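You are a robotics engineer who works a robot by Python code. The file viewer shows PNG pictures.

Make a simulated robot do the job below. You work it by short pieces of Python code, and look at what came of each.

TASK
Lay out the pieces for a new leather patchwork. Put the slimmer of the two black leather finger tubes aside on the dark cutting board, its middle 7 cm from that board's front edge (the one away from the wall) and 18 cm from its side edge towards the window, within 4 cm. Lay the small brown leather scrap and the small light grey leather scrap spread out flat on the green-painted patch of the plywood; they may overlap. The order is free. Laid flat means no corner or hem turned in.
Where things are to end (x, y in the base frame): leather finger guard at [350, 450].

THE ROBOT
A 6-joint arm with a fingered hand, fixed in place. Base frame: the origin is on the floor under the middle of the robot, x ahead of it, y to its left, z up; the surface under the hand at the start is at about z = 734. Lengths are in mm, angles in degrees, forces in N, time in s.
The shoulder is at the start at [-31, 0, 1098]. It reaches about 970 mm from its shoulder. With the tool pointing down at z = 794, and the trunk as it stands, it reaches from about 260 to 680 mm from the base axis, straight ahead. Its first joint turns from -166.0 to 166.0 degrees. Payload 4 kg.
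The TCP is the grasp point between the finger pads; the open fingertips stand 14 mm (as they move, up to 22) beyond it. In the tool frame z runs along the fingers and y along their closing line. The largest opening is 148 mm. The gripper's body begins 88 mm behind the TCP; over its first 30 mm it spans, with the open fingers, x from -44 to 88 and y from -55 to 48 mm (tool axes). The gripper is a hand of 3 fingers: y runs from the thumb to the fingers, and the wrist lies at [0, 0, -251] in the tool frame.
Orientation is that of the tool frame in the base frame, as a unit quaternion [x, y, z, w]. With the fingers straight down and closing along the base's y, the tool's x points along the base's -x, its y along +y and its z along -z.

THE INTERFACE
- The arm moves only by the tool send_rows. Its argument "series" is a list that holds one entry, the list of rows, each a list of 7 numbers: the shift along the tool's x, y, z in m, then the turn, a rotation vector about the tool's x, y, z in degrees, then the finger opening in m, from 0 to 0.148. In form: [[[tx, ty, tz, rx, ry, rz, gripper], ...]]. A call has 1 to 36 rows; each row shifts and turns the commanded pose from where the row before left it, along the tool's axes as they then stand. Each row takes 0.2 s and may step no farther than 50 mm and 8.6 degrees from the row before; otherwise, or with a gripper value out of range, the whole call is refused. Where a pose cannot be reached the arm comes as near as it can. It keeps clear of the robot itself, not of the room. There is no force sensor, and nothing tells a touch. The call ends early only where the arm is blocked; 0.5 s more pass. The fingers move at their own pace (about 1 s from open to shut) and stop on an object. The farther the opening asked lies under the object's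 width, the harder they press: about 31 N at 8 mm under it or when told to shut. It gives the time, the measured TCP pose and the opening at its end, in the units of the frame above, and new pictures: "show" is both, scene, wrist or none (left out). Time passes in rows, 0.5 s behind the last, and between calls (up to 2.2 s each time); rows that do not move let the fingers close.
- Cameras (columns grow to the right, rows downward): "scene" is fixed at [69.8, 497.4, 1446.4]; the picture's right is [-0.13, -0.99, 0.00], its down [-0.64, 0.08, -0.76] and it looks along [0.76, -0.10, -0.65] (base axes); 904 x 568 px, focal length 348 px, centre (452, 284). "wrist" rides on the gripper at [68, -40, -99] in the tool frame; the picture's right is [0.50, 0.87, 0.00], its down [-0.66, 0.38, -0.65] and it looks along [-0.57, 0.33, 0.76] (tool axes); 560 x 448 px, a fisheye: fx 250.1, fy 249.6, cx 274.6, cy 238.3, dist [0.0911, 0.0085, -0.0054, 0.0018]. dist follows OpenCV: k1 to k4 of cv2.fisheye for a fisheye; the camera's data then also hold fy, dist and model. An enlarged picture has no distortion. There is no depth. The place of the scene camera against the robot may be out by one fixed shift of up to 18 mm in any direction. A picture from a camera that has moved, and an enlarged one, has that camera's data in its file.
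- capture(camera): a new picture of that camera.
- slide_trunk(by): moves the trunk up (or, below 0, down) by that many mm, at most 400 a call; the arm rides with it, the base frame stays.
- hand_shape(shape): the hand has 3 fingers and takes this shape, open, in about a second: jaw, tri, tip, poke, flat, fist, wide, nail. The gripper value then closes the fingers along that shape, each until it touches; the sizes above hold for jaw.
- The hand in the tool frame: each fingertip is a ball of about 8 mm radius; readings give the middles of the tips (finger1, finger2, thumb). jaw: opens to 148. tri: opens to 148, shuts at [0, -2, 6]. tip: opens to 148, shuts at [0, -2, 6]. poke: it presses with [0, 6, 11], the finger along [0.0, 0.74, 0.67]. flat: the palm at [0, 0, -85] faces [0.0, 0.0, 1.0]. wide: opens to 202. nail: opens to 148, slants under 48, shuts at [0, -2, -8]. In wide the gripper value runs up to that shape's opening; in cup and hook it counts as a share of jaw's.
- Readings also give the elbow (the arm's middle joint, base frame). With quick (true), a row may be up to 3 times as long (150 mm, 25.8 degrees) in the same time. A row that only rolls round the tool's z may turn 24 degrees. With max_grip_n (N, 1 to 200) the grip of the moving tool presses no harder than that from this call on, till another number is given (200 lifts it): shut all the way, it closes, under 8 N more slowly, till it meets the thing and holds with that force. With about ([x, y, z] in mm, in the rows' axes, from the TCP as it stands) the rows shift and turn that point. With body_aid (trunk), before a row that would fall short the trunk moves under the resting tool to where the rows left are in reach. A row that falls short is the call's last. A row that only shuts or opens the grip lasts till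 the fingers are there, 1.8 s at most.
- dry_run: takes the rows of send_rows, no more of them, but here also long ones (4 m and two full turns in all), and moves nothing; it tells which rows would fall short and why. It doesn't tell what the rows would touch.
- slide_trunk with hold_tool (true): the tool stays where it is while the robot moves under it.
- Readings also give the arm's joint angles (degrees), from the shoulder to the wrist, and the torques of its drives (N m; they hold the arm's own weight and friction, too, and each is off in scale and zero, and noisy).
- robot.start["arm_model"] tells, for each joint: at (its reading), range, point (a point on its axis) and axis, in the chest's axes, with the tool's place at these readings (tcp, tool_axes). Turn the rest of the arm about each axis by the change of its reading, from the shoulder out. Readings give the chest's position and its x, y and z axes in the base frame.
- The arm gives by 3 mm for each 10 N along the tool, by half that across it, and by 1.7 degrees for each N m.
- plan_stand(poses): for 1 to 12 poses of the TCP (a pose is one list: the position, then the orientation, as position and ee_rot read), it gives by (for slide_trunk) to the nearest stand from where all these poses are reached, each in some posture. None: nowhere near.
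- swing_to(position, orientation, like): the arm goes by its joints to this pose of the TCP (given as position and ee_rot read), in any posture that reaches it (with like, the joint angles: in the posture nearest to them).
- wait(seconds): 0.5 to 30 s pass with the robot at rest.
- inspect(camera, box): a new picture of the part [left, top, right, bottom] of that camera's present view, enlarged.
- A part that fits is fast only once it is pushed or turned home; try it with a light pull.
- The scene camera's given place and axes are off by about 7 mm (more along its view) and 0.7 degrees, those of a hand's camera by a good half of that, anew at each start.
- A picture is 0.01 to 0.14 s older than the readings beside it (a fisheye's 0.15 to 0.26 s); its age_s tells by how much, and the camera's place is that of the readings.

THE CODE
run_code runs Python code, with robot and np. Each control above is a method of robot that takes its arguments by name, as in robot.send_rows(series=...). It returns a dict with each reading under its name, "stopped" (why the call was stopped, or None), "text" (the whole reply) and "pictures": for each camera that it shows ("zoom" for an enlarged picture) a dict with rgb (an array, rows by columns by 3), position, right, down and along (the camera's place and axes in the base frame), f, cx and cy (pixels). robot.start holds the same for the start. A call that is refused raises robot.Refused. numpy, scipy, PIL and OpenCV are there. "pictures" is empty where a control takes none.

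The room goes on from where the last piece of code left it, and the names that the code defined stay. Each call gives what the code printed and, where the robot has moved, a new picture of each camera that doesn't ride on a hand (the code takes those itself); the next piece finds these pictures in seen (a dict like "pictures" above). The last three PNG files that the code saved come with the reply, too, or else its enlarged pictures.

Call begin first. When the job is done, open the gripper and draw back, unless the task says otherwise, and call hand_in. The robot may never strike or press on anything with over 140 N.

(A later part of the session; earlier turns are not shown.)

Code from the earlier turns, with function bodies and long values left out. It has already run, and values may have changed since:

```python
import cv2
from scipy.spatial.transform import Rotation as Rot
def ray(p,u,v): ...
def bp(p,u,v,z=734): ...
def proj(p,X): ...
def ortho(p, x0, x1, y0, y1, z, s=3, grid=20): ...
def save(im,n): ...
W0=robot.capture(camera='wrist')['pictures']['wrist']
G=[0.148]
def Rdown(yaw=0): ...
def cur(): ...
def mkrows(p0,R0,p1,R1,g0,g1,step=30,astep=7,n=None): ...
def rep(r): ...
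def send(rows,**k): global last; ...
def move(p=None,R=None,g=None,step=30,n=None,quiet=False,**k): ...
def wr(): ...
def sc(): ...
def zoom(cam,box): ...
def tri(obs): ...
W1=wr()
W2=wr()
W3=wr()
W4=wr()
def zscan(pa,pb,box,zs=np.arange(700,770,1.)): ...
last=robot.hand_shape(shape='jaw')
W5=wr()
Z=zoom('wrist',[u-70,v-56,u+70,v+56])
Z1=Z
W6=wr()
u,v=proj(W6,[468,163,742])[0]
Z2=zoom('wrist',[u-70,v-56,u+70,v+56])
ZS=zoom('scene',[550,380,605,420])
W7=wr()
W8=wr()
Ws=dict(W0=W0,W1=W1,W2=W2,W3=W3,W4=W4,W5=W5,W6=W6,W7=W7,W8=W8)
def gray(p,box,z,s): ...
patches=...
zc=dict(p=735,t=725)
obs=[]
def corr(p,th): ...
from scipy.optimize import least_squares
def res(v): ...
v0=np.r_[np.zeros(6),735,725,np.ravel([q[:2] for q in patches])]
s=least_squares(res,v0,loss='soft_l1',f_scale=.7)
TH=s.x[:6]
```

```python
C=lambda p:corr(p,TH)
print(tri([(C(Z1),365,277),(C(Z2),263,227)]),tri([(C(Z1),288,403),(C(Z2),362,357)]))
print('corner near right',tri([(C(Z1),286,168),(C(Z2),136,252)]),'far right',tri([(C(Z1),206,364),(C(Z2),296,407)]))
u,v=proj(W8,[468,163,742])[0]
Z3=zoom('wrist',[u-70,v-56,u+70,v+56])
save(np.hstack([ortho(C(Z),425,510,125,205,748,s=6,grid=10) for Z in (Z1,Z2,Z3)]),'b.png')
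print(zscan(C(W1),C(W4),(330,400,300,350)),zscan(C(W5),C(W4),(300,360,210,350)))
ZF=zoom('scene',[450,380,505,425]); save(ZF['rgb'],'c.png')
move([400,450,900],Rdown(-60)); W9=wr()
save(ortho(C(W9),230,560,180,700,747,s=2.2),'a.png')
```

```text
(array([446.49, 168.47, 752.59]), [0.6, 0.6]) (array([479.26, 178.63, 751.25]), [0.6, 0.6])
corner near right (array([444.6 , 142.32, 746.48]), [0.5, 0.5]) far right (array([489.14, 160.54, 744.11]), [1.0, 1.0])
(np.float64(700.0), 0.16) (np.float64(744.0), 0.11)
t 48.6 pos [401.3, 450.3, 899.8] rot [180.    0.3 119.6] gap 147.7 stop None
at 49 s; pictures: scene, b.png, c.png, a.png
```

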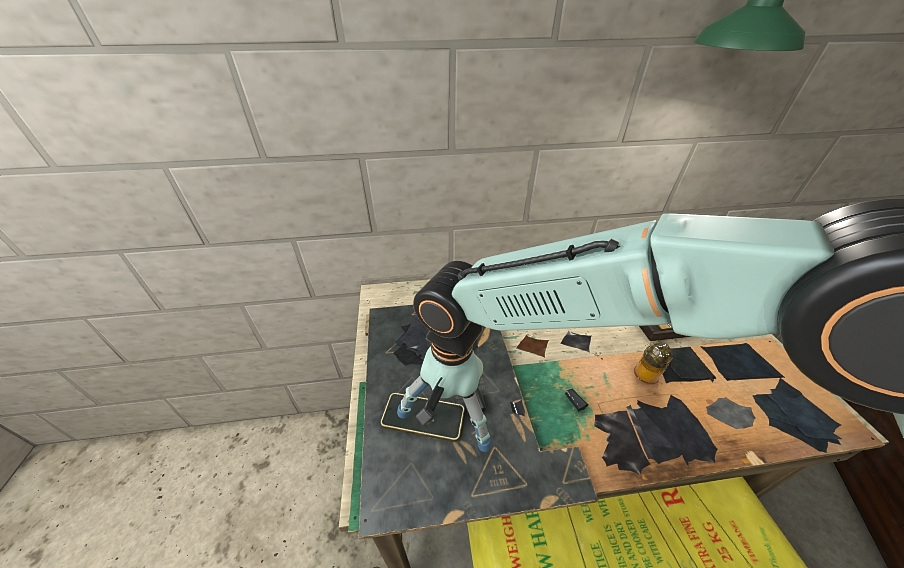

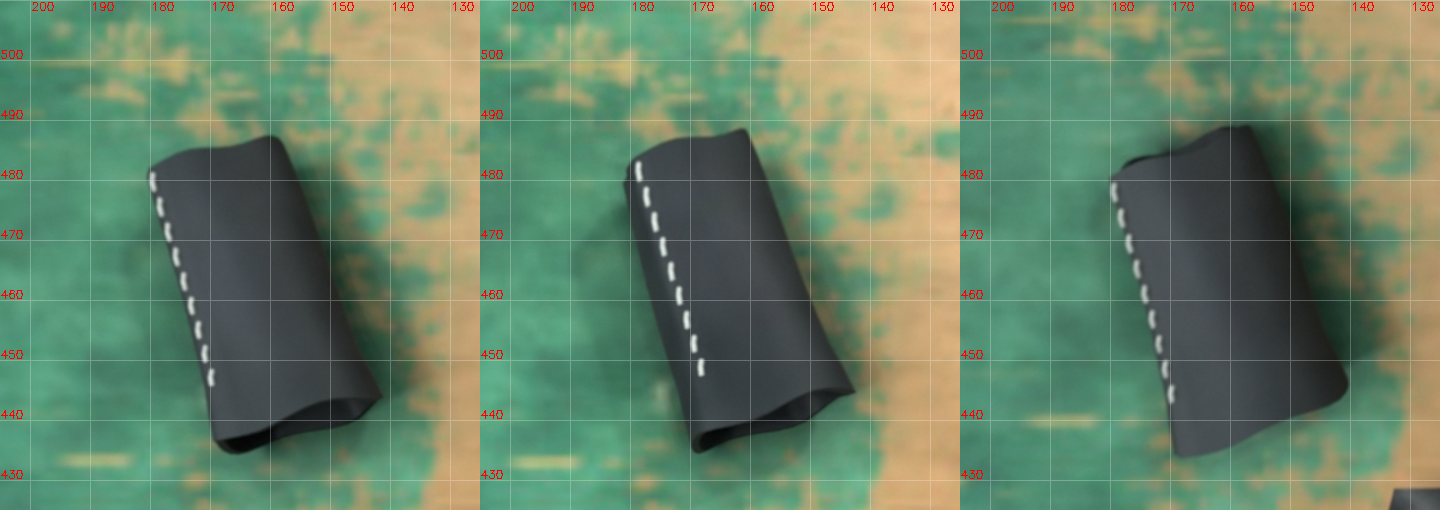

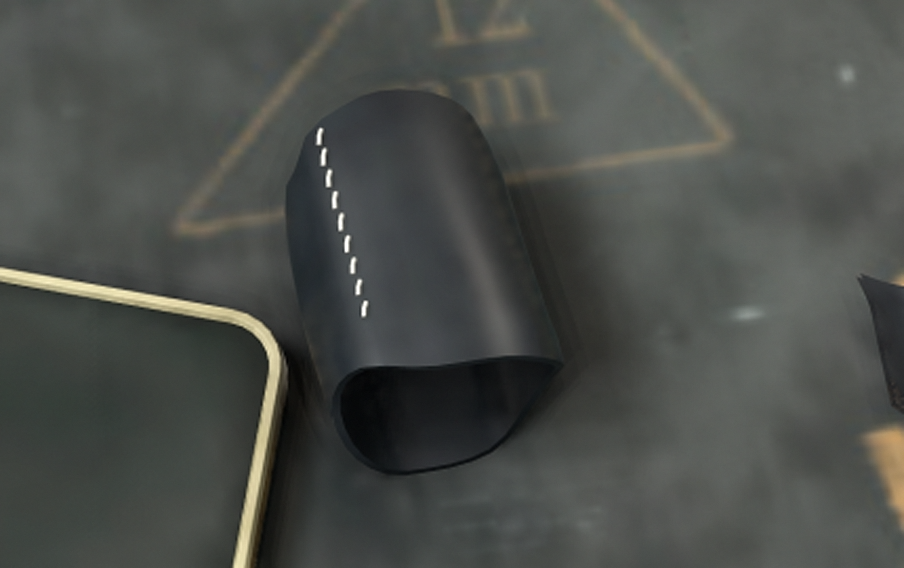

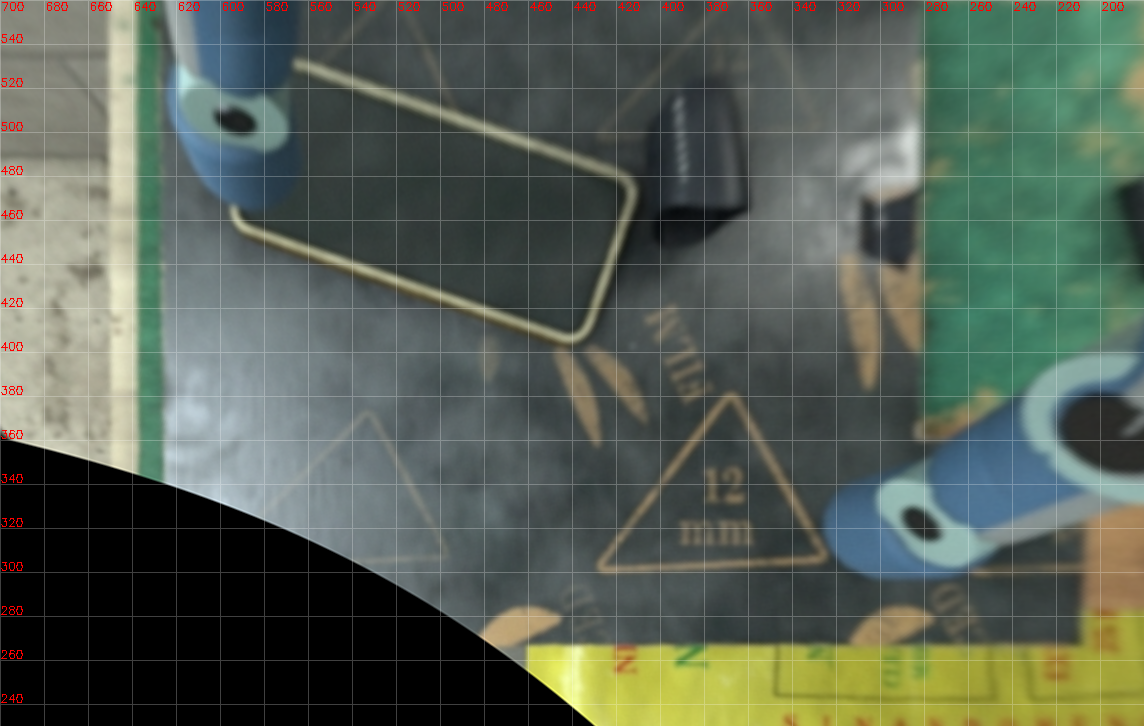

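```python
move([520,90,860],Rdown(-73),g=0.04)
move([520,90,762],Rdown(-73),step=20)
def probe(n,d=1.0,thr=None):
    z0=last['position'][2]; out=[]
    for i in range(n):
        r=send([[0,0,d/1000,0,0,0,G[0]]])
        tips=np.array(r['fingertips'])
        lag=r['position'][2]-(z0-(i+1)*d)
        print(round(z0-(i+1)*d,1),r['position'],'lag %.1f'%lag,'tipz',tips[:,2],'gap',r['finger_gap'],'tq',np.array(r['joint torques'])[[1,3,5]],r['stopped'])
        if thr and lag>thr: break
probe(16,1.0,thr=2.0)
```

```text
t 52.2 pos [521.8, 91.9, 857.8] rot [179.9  -0.5 107.4] gap 40.3 stop None
t 53.6 pos [518.9, 90.3, 762.2] rot [180.    0.4 106.7] gap 40.3 stop None
761.2 [518.3, 89.4, 762.8] lag 1.6 tipz [6.3 5.7 6.1] gap 40.3 tq [-23.14  -3.33   0.01] None
760.2 [519.4, 90.2, 760.9] lag 0.7 tipz [6.3 5.7 6.1] gap 40.3 tq [-23.73  -3.88   0.02] None
759.2 [519.3, 88.9, 760.7] lag 1.5 tipz [6.3 5.7 6.1] gap 40.3 tq [-23.25  -3.53   0.07] None
758.2 [518.9, 88.6, 759.3] lag 1.1 tipz [6.3 5.7 6.1] gap 40.3 tq [-23.17  -2.94   0.01] None
757.2 [518.6, 88.9, 759.2] lag 2.0 tipz [6.3 5.7 6.1] gap 40.3 tq [-22.64  -3.39   0.07] None
756.2 [518.6, 89.3, 757.7] lag 1.5 tipz [6.3 5.7 6.1] gap 40.3 tq [-23.58  -3.85   0.04] None
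755.2 [518.9, 88.3, 756.4] lag 1.2 tipz [6.3 5.7 6.1] gap 40.3 tq [-23.24  -3.9   -0.05] None
754.2 [519.6, 88.5, 754.8] lag 0.6 tipz [6.3 5.7 6.1] gap 40.3 tq [-23.55  -3.07   0.  ] None
753.2 [520.3, 89.2, 754.6] lag 1.4 tipz [5.7 5.7 6.1] gap 40.3 tq [-23.04  -2.18   0.18] None
752.2 [520.3, 89.2, 754.5] lag 2.3 tipz [5.7 5.7 6.1] gap 40.6 tq [-20.64  -2.29   0.14] None
at 58 s; pictures: scene
```

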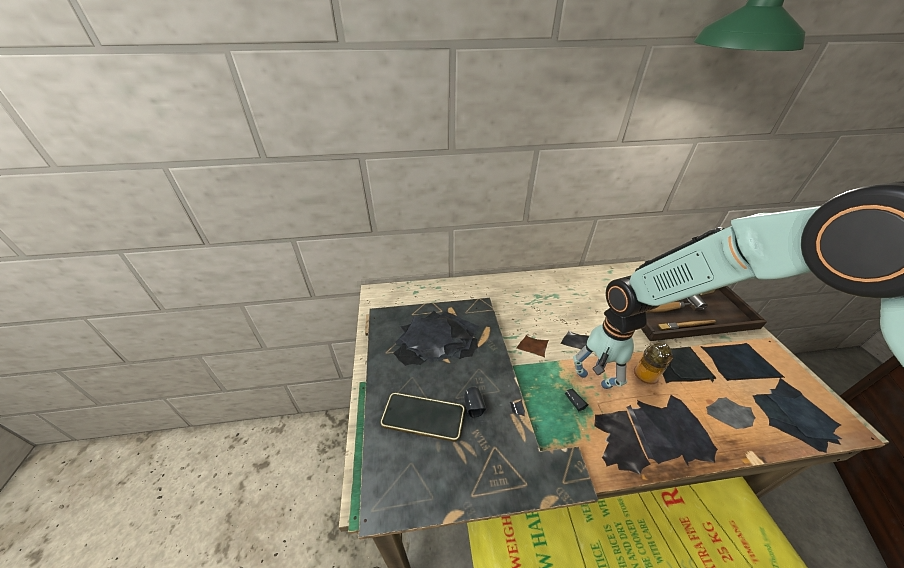

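```python
probe(2,1.0)
Z=zoom('scene',[565,345,645,405]); save(Z['rgb'],'a.png')
save(wr()['rgb'],'b.png')
print(last['fingertips'])
r=send([[0,0,-0.015,0,0,0,G[0]]]); rep(r)
```

```text
753.5 [520.3, 89.3, 754.5] lag 1.0 tipz [5.7 5.7 6.1] gap 40.6 tq [-21.15  -2.36   0.05] None
752.5 [520.3, 89.3, 754.4] lag 1.9 tipz [6.6 5.7 6.1] gap 40.6 tq [-19.66  -2.43   0.08] None
[[24.1, 13.7, 6.6], [-24.2, 14.5, 5.7], [0.0, -28.0, 6.1]]
t 59.9 pos [519.3, 89.1, 766.3] rot [179.8   0.4 106.8] gap 38.0 stop None
at 60 s; pictures: scene, a.png, b.png
```

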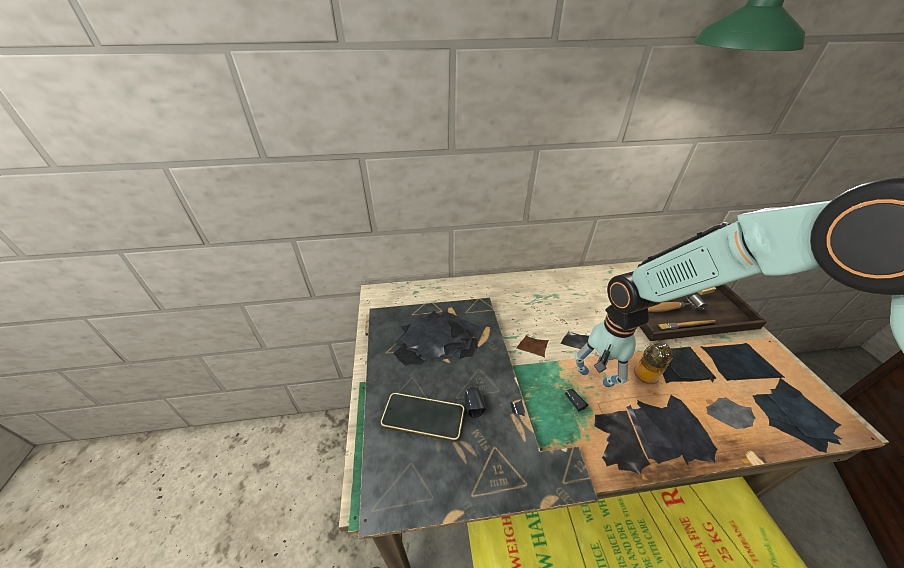

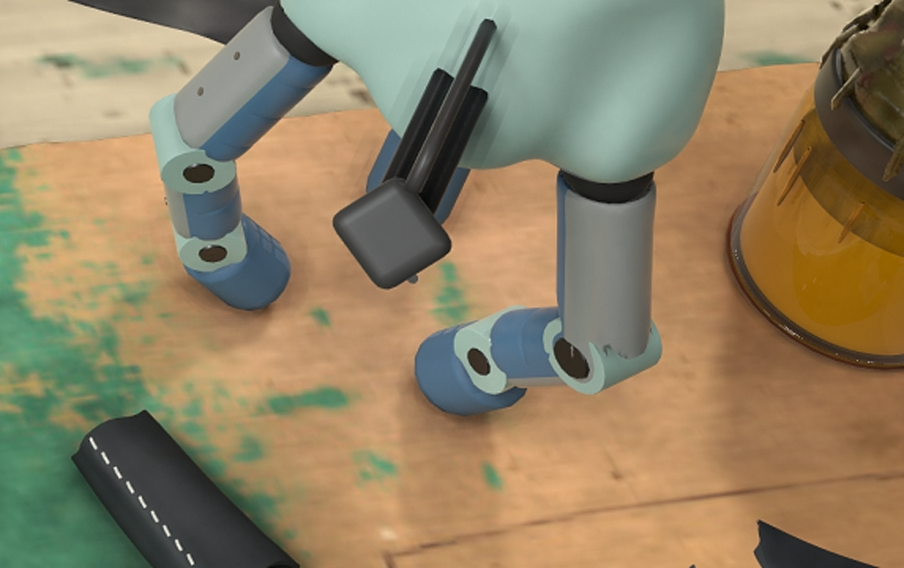

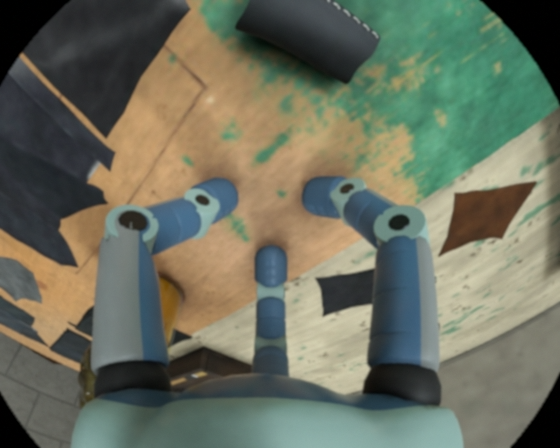

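```python
move([519,89,800],g=0.052,step=20)
move([455,160.7,800],Rdown(-73))
move([455,160.7,780],Rdown(-73),step=10)
W=wr(); save(W['rgb'],'a.png')
im=ortho(C(W),400,520,100,220,748,s=6,grid=10)
def tips():
    p,R=cur(); return p+R.apply(np.array(last['fingertips']))
def mark(im,P,x1,y1,s,rad=9,col=(255,255,0)):
    for q in P: cv2.circle(im,(int((y1-q[1])*s),int((x1-q[0])*s)),int(rad*s),col,1)
mark(im,tips(),520,220,6); save(im,'b.png'); print(tips())
```

```text
t 60.8 pos [517.9, 89.7, 799.6] rot [179.8   0.4 106.8] gap 52.2 stop None
t 62.0 pos [456.4, 159.5, 801.5] rot [-179.7   -0.   106.8] gap 52.0 stop None
t 63.1 pos [454.5, 159.5, 778.1] rot [180.    0.  107.2] gap 52.0 stop None
[[461.64 192.5  772.6 ]
 [479.21 137.23 772.2 ]
 [422.22 149.48 772.2 ]]
at 64 s; pictures: scene, a.png, b.png
```

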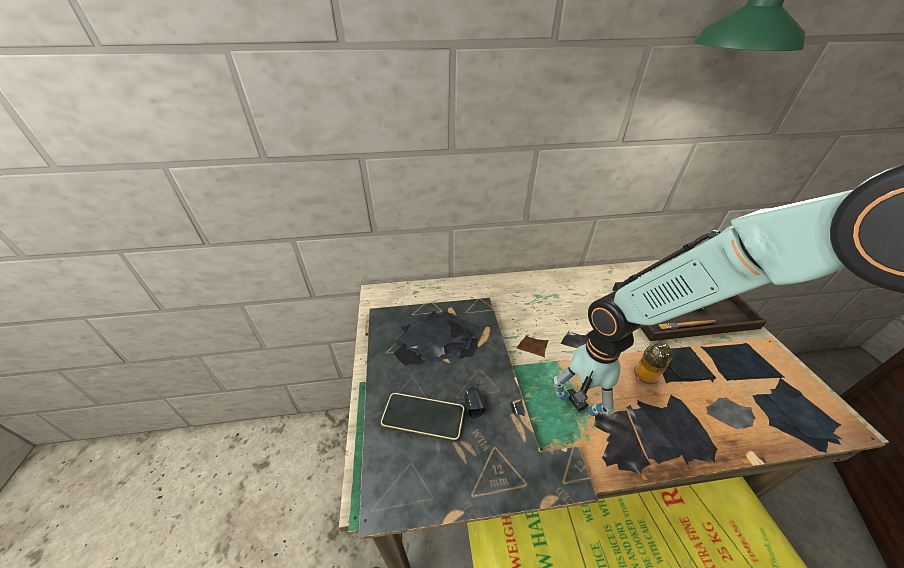

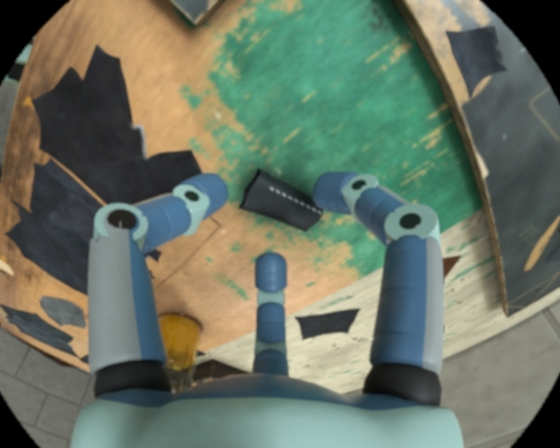

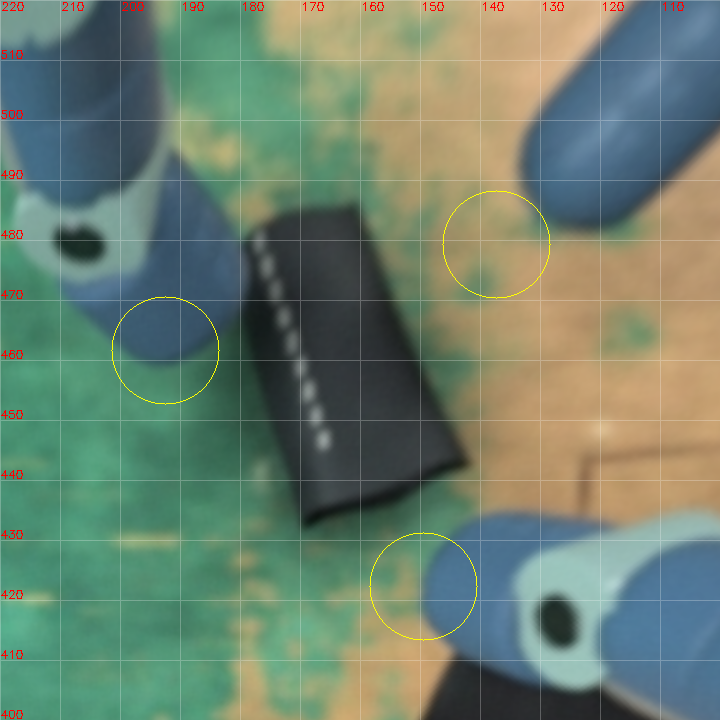

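```python
move([453.5,161.5,762],Rdown(-73),step=8)
move([453.5,161.5,756],Rdown(-73),step=3)
save(wr()['rgb'],'a.png')
for g in [0.042,0.034,0.027,0.02]:
    r=send([[0,0,0,0,0,0,g]],max_grip_n=8); rep(r); print(r['fingertips'])
save(wr()['rgb'],'b.png')
```

```text
t 64.5 pos [452.9, 162.1, 762.4] rot [180.    0.  106.8] gap 52.0 stop None
t 65.3 pos [454.8, 162.0, 756.5] rot [-180.     0.   107.4] gap 52.0 stop None
t 66.7 pos [454.6, 162.0, 756.5] rot [-180.     0.   107.4] gap 41.5 stop None
[[24.0, 13.7, 6.1], [-23.6, 14.3, 5.0], [0.4, -28.4, 5.0]]
t 67.8 pos [454.6, 162.0, 756.5] rot [-180.     0.   107.4] gap 33.4 stop None
[[20.7, 11.1, 5.9], [-22.1, 11.3, 6.2], [-0.1, -24.9, 6.4]]
t 68.7 pos [454.7, 162.0, 756.7] rot [179.9  -0.1 107.4] gap 30.2 stop None
[[19.1, 10.2, 4.8], [-18.1, 9.1, 4.6], [0.4, -18.5, 3.9]]
t 69.3 pos [454.8, 162.0, 756.9] rot [179.9  -0.1 107.4] gap 30.1 stop None
[[19.1, 10.2, 4.8], [-18.1, 9.1, 4.6], [0.4, -18.5, 3.9]]
at 70 s; pictures: scene, a.png, b.png
```

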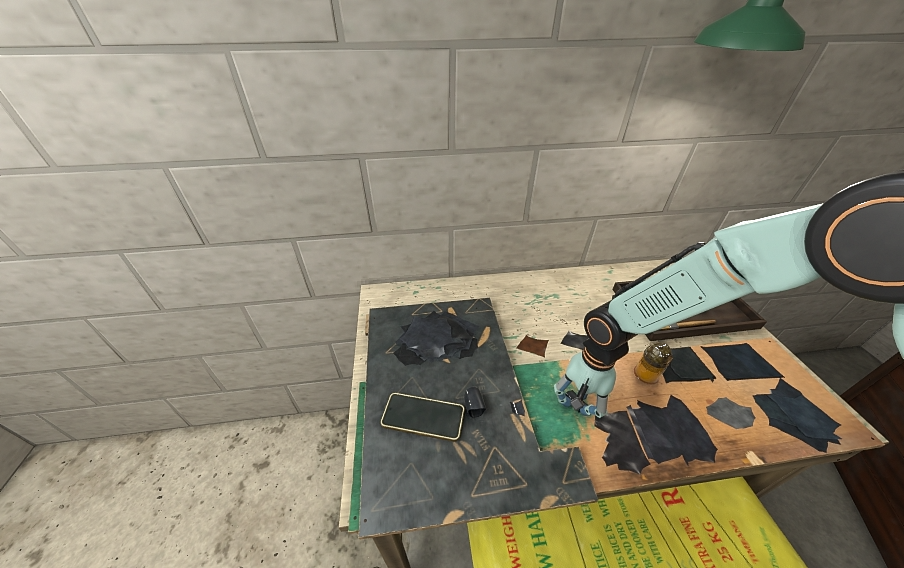

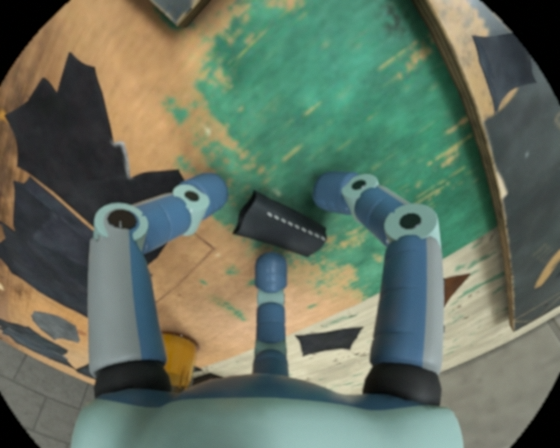

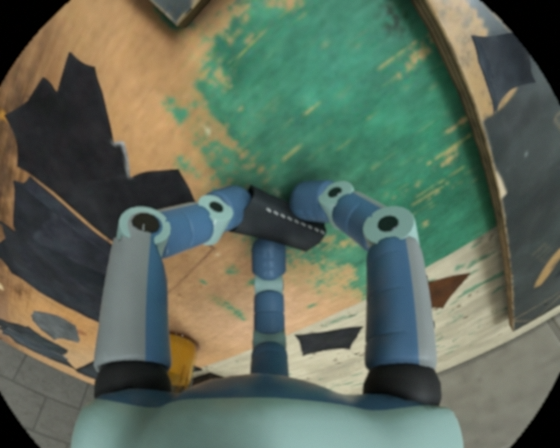

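```python
move([454.8,162,780],step=6)
move([454.8,162,815],step=15)
print(last['fingertips'])
save(wr()['rgb'],'a.png')
save(zoom('scene',[540,340,640,430])['rgb'],'b.png')
```

```text
t 71.1 pos [453.2, 161.4, 778.4] rot [-180.     0.   107.4] gap 29.9 stop None
t 72.2 pos [455.6, 162.8, 815.5] rot [-180.     0.   107.4] gap 29.4 stop None
[[19.1, 10.2, 4.8], [-18.1, 9.1, 4.6], [0.4, -18.5, 3.9]]
at 73 s; pictures: scene, a.png, b.png
```

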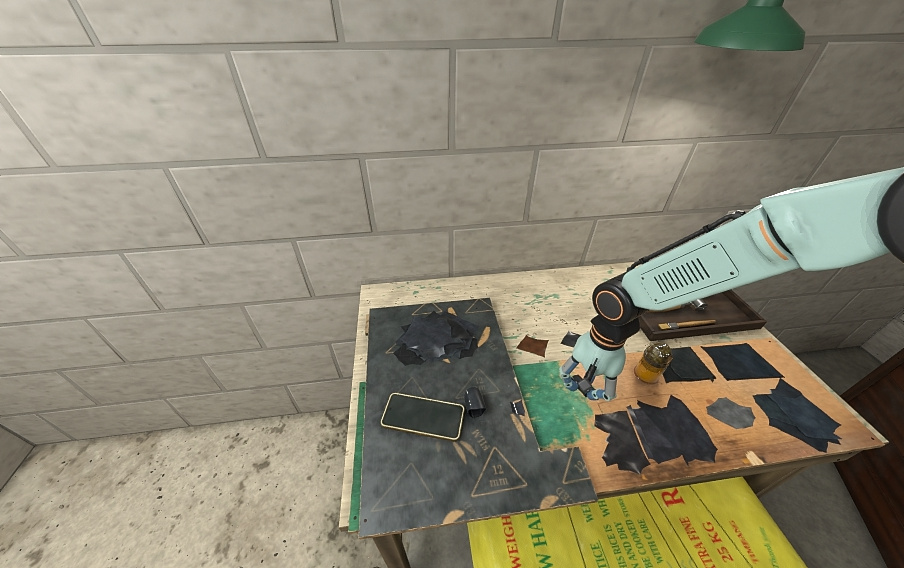

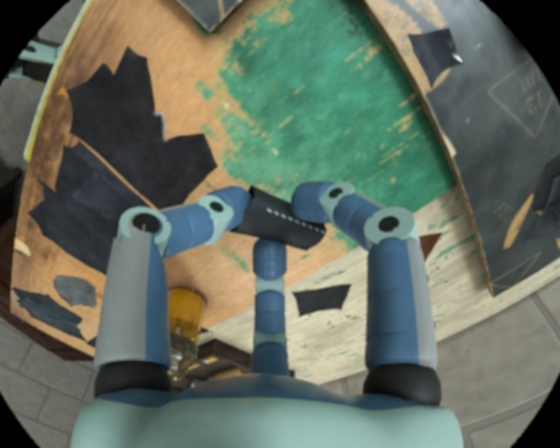

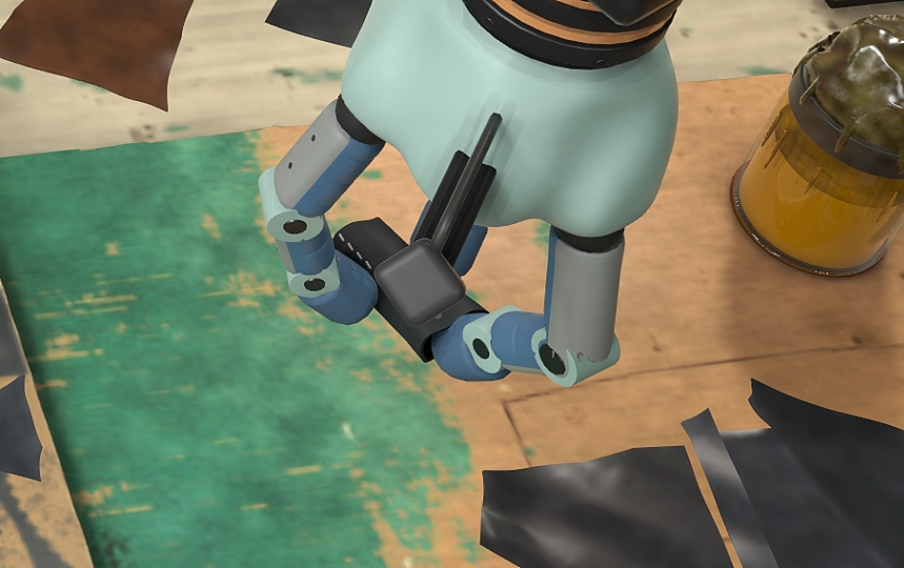

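```python
move([400,330,830],Rdown(-73),step=20); Wa=wr()
move([338,446.5,820],Rdown(-73),step=20); Wb=wr()
save(np.hstack([Wa['rgb'],Wb['rgb']]),'a.png')
for box in [(295,385,320,420),(290,350,330,420)]:
    print(zscan(C(Wa),C(W9),box),zscan(C(Wa),C(W4),box),zscan(C(W4),C(W9),box))
save(np.hstack([ortho(C(p),250,450,300,500,747.5,s=2.5) for p in (W4,W9,Wa)]),'b.png')
```

```text
t 75.0 pos [398.9, 330.2, 828.8] rot [179.9   0.2 106.8] gap 20.2 stop None
t 77.3 pos [339.6, 446.6, 820.4] rot [-180.    -0.3  106.7] gap 20.2 stop None
(np.float64(743.0), 0.68) (np.float64(747.0), 0.26) (np.float64(745.0), 0.32)
(np.float64(742.0), 0.57) (np.float64(748.0), 0.42) (np.float64(745.0), 0.59)
at 78 s; pictures: scene, a.png, b.png
```

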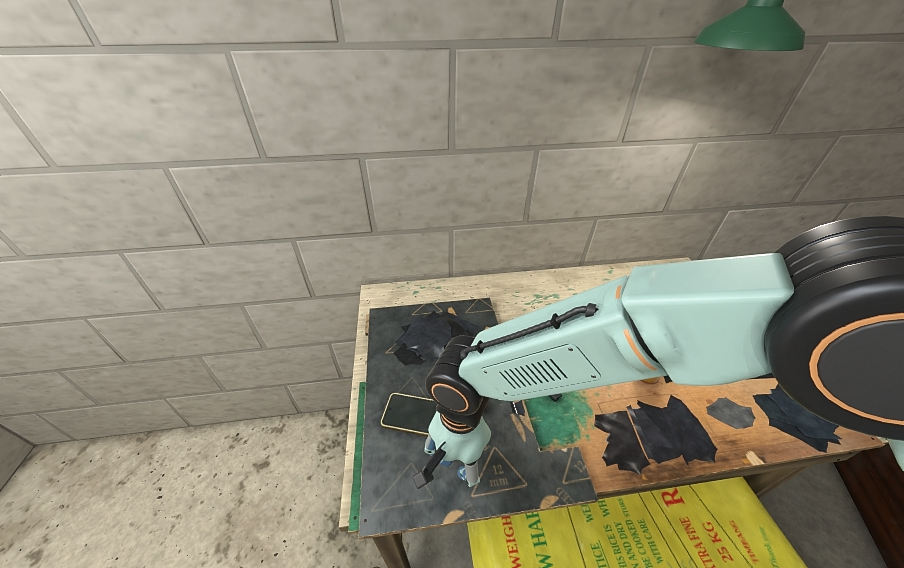

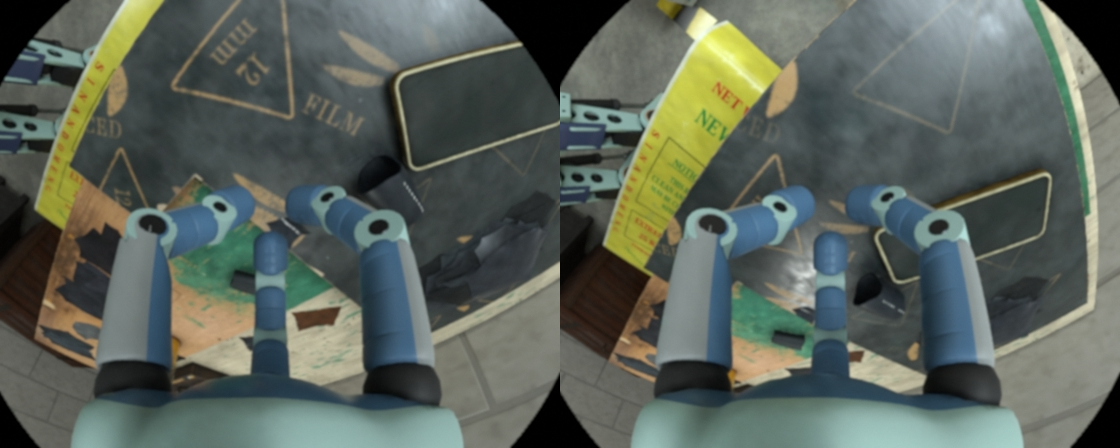

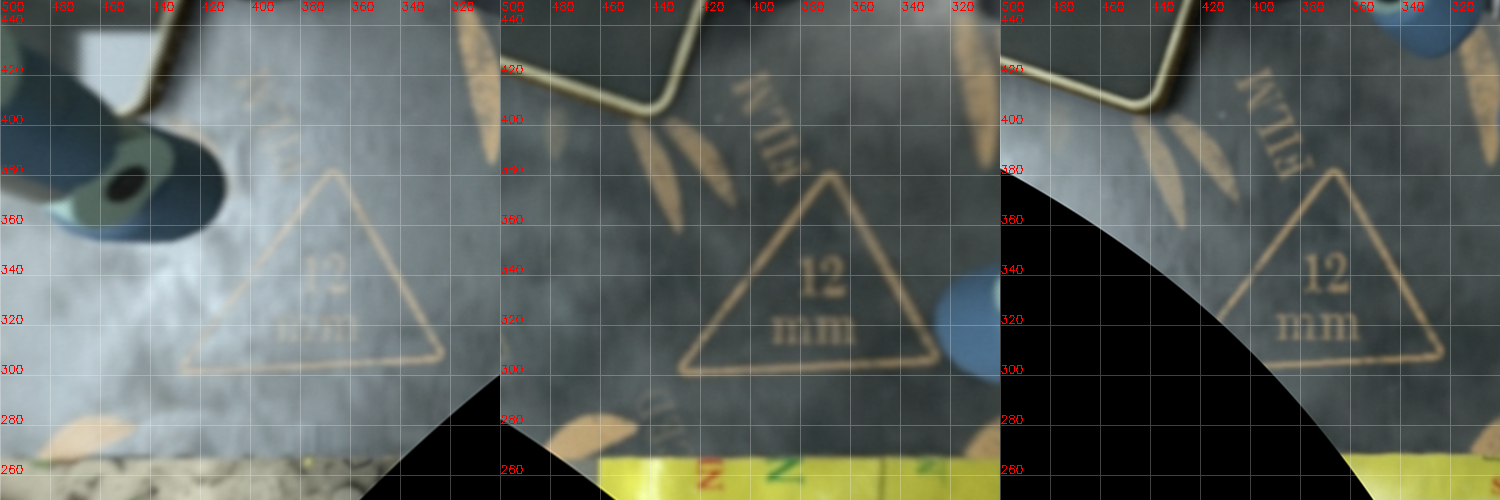

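```python
move([460,210,840],Rdown(-73),g=0.1)
W=wr(); u,v=proj(C(W),[470,210,745])[0]
Z1=zoom('wrist',[u-80,v-70,u+80,v+70])
move([470,210,840],Rdown(10),g=0.1)
W=wr(); u,v=proj(C(W),[470,210,745])[0]
Z2=zoom('wrist',[u-80,v-70,u+80,v+70])
save(np.hstack([Z1['rgb'],Z2['rgb']]),'a.png')
save(np.hstack([ortho(C(Z),420,530,150,270,746,s=5,grid=10) for Z in (Z1,Z2)]),'b.png')
save(zoom('scene',[525,375,590,420])['rgb'],'c.png')
```

```text
t 80.0 pos [460.7, 211.2, 842.7] rot [179.9  -0.1 106.8] gap 98.4 stop None
t 83.2 pos [469.3, 209.3, 839.8] rot [-179.9   -0.1 -169.4] gap 98.4 stop None
at 84 s; pictures: scene, a.png, b.png, c.png
```

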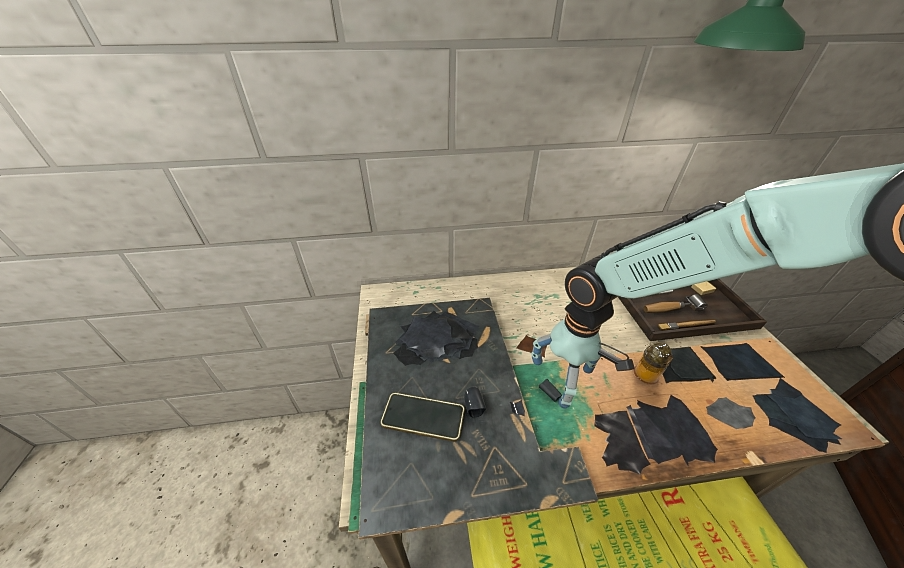

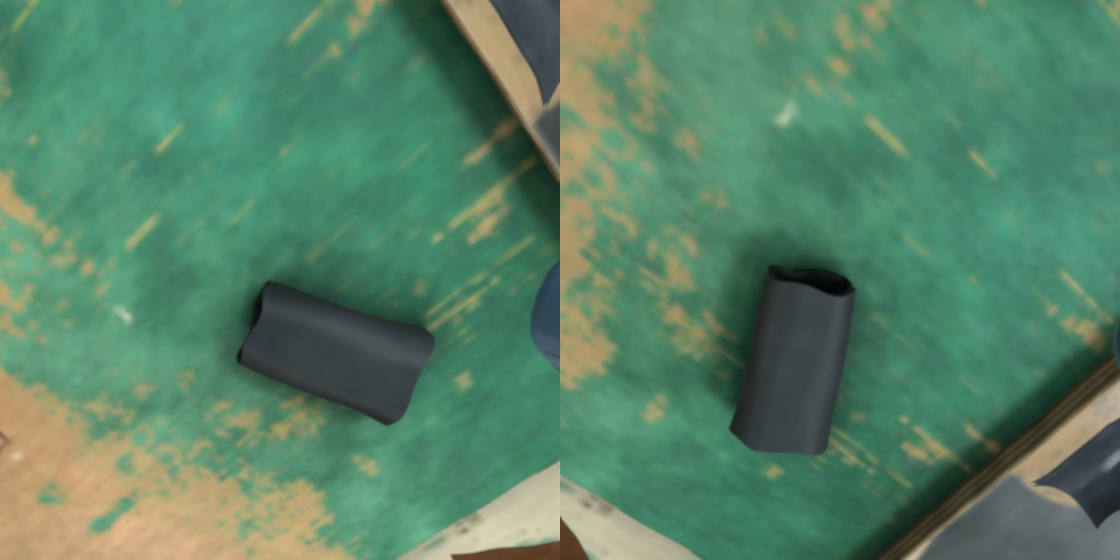

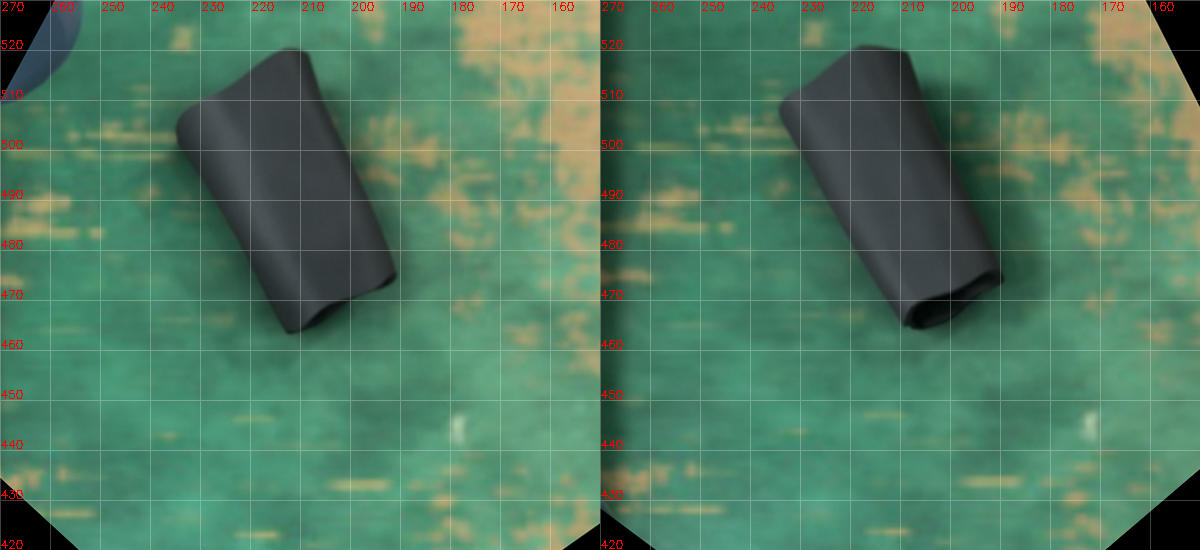

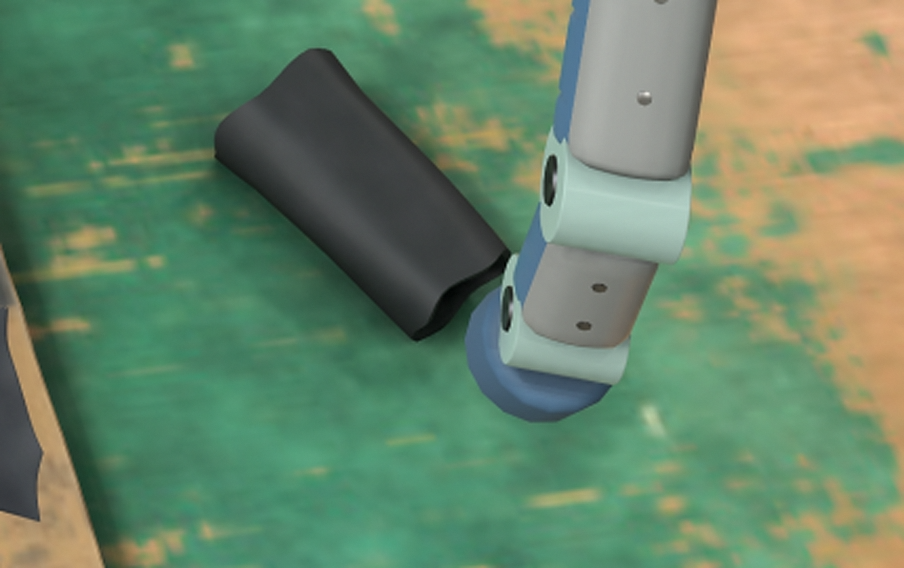

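```python
ims=[]
for sh in ['nail','tri']:
    last=robot.hand_shape(shape=sh); print(sh,last['fingertips'])
    for g in [0.06,0.045,0.035,0.025,0.015,0.0]:
        r=send([[0,0,0,0,0,0,g]],max_grip_n=200); print(sh,g,r['finger_gap'],r['fingertips'])
        if g in(0.025,): ims.append(zoom('scene',[520,320,640,410])['rgb'])
save(np.hstack(ims),'a.png')
last=robot.hand_shape(shape='jaw'); G[0]=.148
```

```text
nail [[71.0, 40.4, 6.0], [-71.3, 41.4, 5.8], [-0.1, -80.8, 6.6]]
nail 0.06 58.3 [[31.6, 19.4, -1.2], [-31.8, 17.1, -0.8], [-0.7, -38.1, -1.0]]
nail 0.045 46.3 [[25.3, 14.0, -9.1], [-24.9, 14.4, -8.8], [0.3, -31.1, -8.1]]
nail 0.035 33.7 [[20.0, 11.6, -8.9], [-20.6, 11.4, -9.2], [-0.3, -25.1, -8.2]]
nail 0.025 23.8 [[13.8, 7.7, -9.5], [-13.8, 7.8, -10.4], [0.0, -20.1, -9.6]]
nail 0.015 13.4 [[13.0, 6.8, -7.5], [-11.5, 7.2, -8.1], [0.1, -15.1, -8.3]]
nail 0.0 0.0 [[7.0, 1.4, -9.4], [-6.0, 3.4, -8.5], [-0.2, -7.2, -8.3]]
tri [[63.8, 36.6, 7.0], [-63.4, 36.8, 7.7], [-0.7, -77.6, 7.1]]
tri 0.06 58.7 [[32.1, 18.3, 6.1], [-31.2, 18.4, 6.2], [-0.7, -37.1, 4.9]]
tri 0.045 44.7 [[25.0, 13.8, 5.1], [-25.2, 13.7, 5.5], [0.0, -30.4, 6.1]]
tri 0.035 35.0 [[20.6, 12.4, 4.7], [-21.9, 13.5, 4.8], [0.3, -25.4, 5.7]]
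tri 0.025 23.7 [[16.1, 9.8, 5.3], [-17.3, 11.1, 6.6], [-0.2, -20.4, 6.0]]
tri 0.015 16.4 [[13.0, 6.5, 4.2], [-12.4, 7.2, 4.7], [-0.5, -15.2, 5.4]]
tri 0.0 0.0 [[4.5, 3.0, 6.1], [-6.4, 3.3, 5.9], [0.2, -5.9, 6.0]]
at 102 s; pictures: scene, a.png
```

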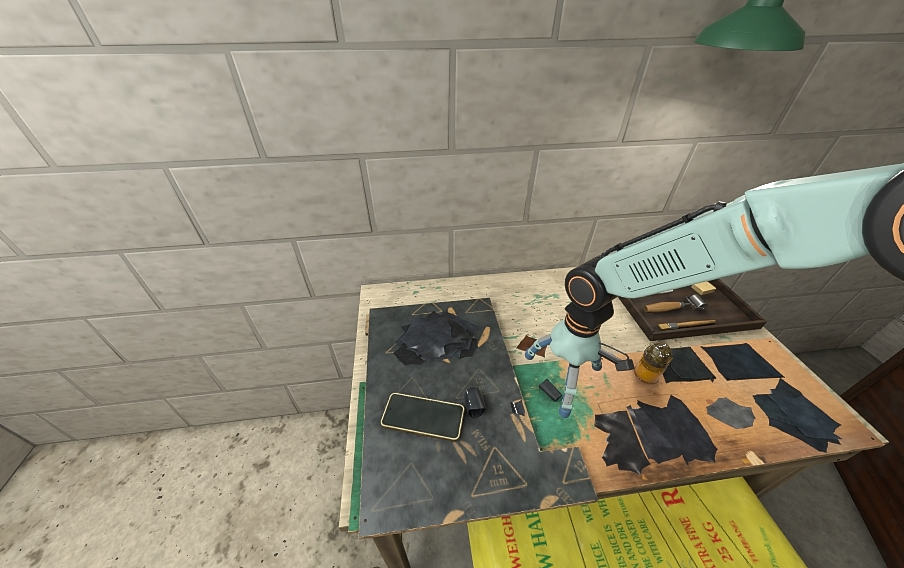

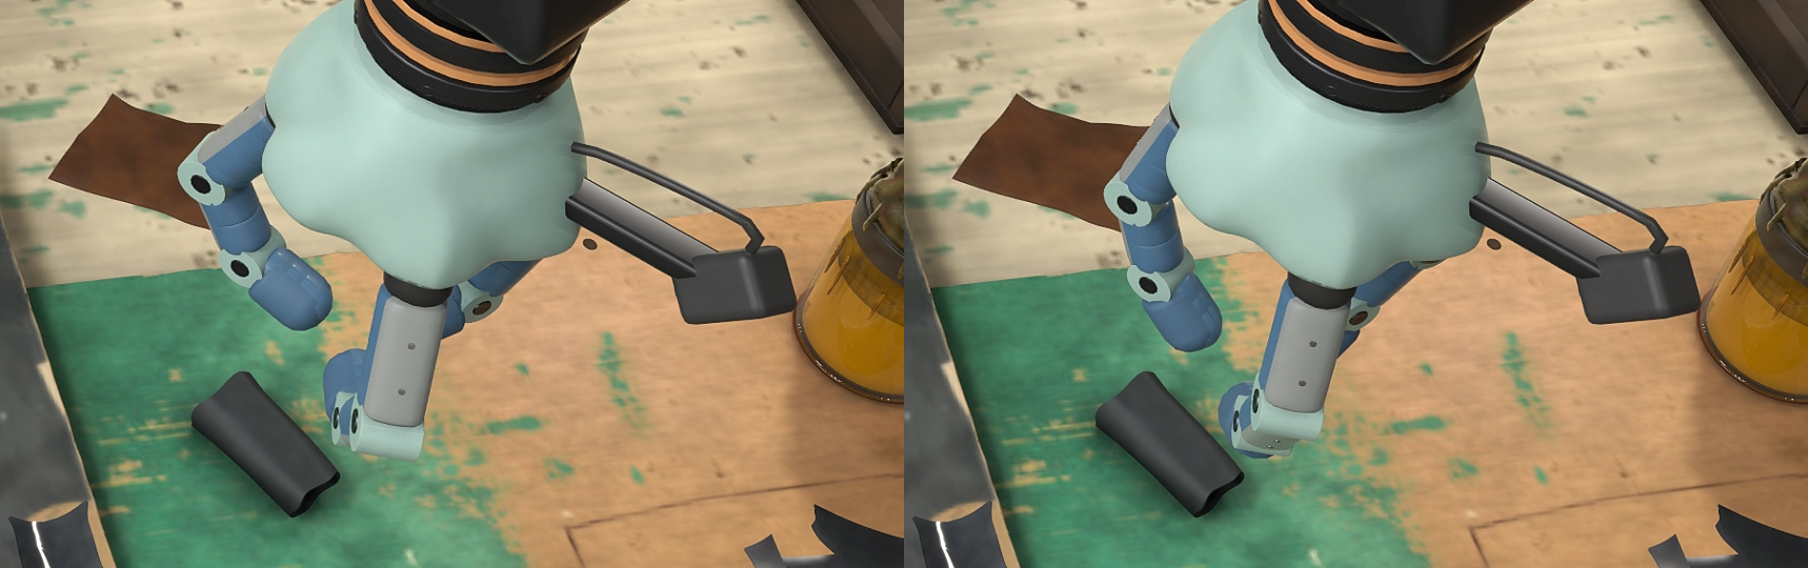

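```python
ctr=np.array([492,212.]); d=np.array([np.cos(np.radians(25)),np.sin(np.radians(25))])
tc=ctr-12*d
move([*tc,820],Rdown(-65),g=0.052)
move([*tc,785],Rdown(-65),step=12)
move([*tc,772],Rdown(-65),step=6)
W=wr(); save(W['rgb'],'a.png')
im=ortho(C(W),430,550,150,270,746,s=6,grid=10); mark(im,tips(),550,270,6); save(im,'b.png'); print(tips(),tc)
```

```text
t 104.6 pos [480.9, 207.2, 819.4] rot [-180.     0.2  114.8] gap 52.2 stop None
t 105.7 pos [483.0, 207.3, 785.8] rot [-179.8    0.1  114.8] gap 52.0 stop None
t 106.8 pos [479.4, 206.5, 771.7] rot [179.8  -0.3 115.3] gap 52.0 stop None
[[482.99 239.43 765.81]
 [507.27 187.64 765.33]
 [449.84 192.1  765.87]] [481.12 206.93]
at 107 s; pictures: scene, a.png, b.png
```

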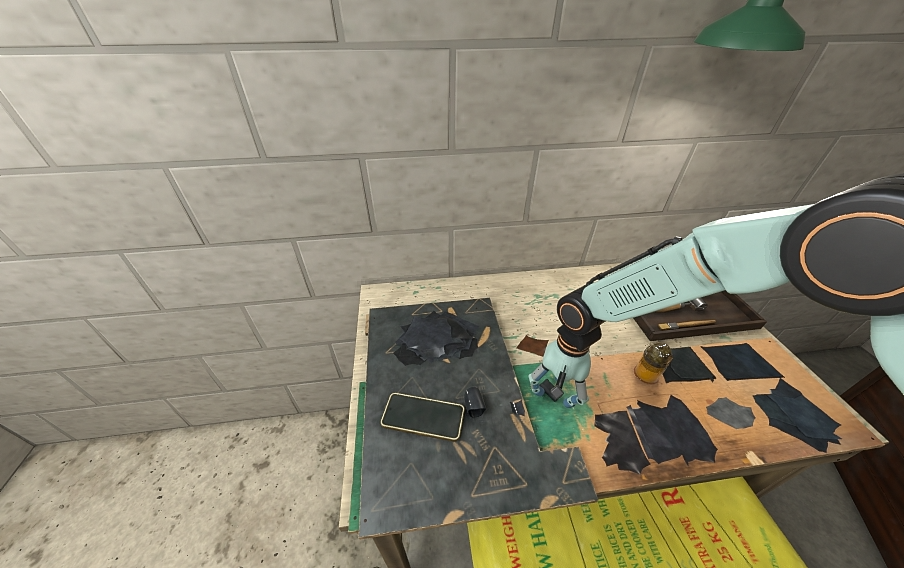

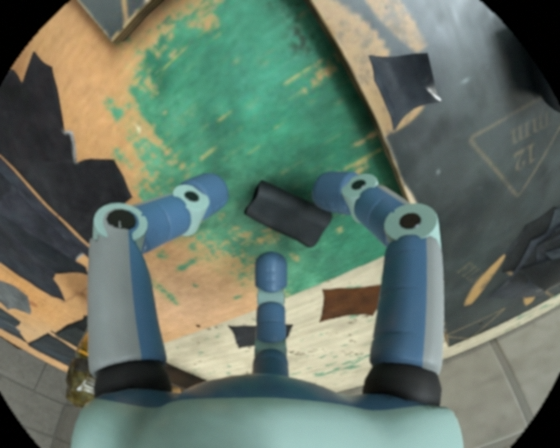

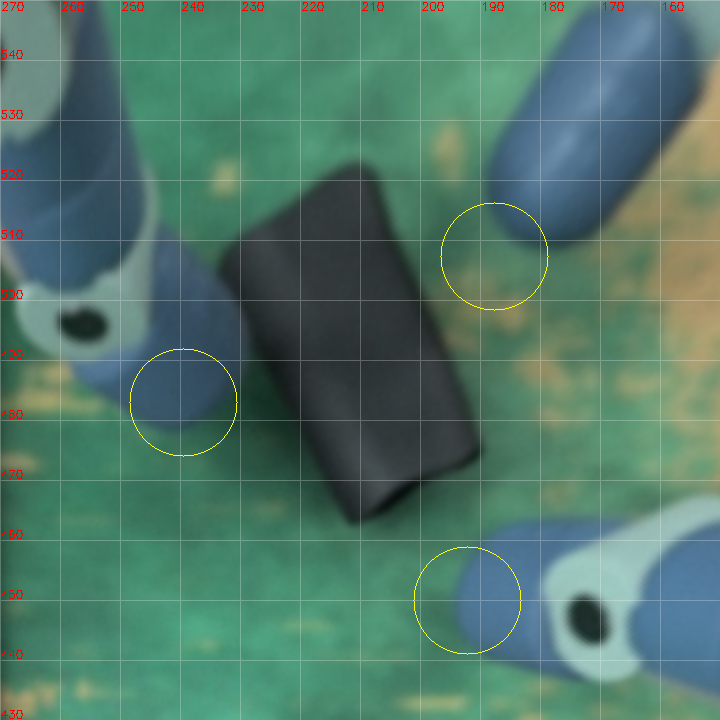

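```python
move([482,206,760],Rdown(-65),step=6)
move([482,206,755.5],Rdown(-65),step=3)
for g in [0.040,0.033,0.029,0.025]:
    r=send([[0,0,0,0,0,0,g]],max_grip_n=4); rep(r); print(r['fingertips'])
save(zoom('wrist',[200,150,360,290])['rgb'],'b.png')
```

```text
t 107.9 pos [482.6, 206.9, 759.8] rot [-179.9    0.1  114.7] gap 52.0 stop None
t 109.0 pos [480.5, 204.9, 755.5] rot [-179.9   -0.1  115.3] gap 52.0 stop None
t 110.1 pos [480.6, 205.1, 755.5] rot [-179.9   -0.1  115.3] gap 40.0 stop None
[[24.3, 13.6, 5.3], [-22.9, 13.8, 6.5], [-0.3, -28.4, 6.1]]
t 111.2 pos [480.6, 205.1, 755.6] rot [-179.9   -0.1  115.3] gap 32.3 stop None
[[21.0, 11.2, 6.2], [-20.9, 12.3, 6.3], [0.2, -24.6, 6.0]]
t 112.0 pos [480.6, 205.1, 755.5] rot [-179.9   -0.1  115.3] gap 29.1 stop None
[[20.4, 9.6, 5.9], [-20.5, 11.7, 4.7], [-0.3, -20.1, 5.5]]
t 112.6 pos [480.5, 205.0, 755.5] rot [-179.9   -0.1  115.3] gap 28.9 stop None
[[20.3, 10.5, 6.6], [-19.2, 10.1, 6.2], [-0.3, -20.1, 5.5]]
at 113 s; pictures: scene, b.png
```

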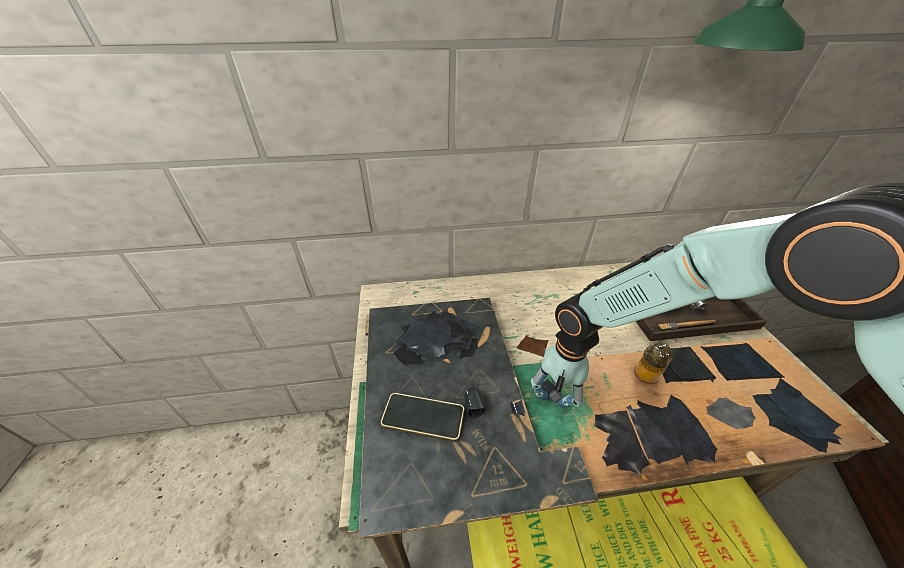

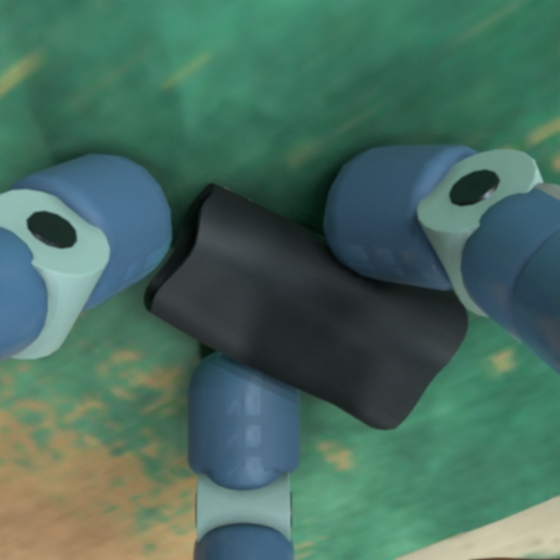

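```python
r=move([481,205,778],Rdown(-65),step=8); print(r['fingertips'])
save(robot.capture(camera='wrist')['pictures']['wrist']['rgb'],'a.png')
if r['finger_gap']>26.5:
    p0,R0=cur(); R=Rdown(-65); g=G[0]
    tgt=np.array([345,449])-12*d
    wp=[p0,np.array([400,235,778.]),np.array([352,330,778.]),np.array([*tgt,777.])]
    rows=mkrows(wp[0],R0,wp[1],R,g,g,step=22)+mkrows(wp[1],R,wp[2],R,g,g,step=25)+mkrows(wp[2],R,wp[3],R,g,g,step=25)
    r=send(rows); rep(r); print(r['fingertips'])
    r=move([*tgt,768],R,step=4); print(r['joint torques'])
    save(wr()['rgb'],'b.png')
```

```text
t 113.7 pos [482.6, 204.3, 779.1] rot [180.   -0.2 114.7] gap 27.6 stop None
[[18.6, 10.0, 5.6], [-19.5, 9.0, 4.9], [-0.3, -18.7, 5.3]]
t 117.2 pos [330.3, 445.1, 775.8] rot [179.9  -0.1 115.3] gap 26.9 stop None
[[18.6, 10.0, 5.6], [-19.0, 9.4, 5.2], [-0.3, -18.7, 5.3]]
t 118.2 pos [336.3, 443.0, 767.4] rot [-179.9    0.3  115.2] gap 28.5 stop None
[-2.57, -23.84, 0.59, -3.81, -0.13, -0.04, 0.27]
at 119 s; pictures: scene, a.png, b.png
```

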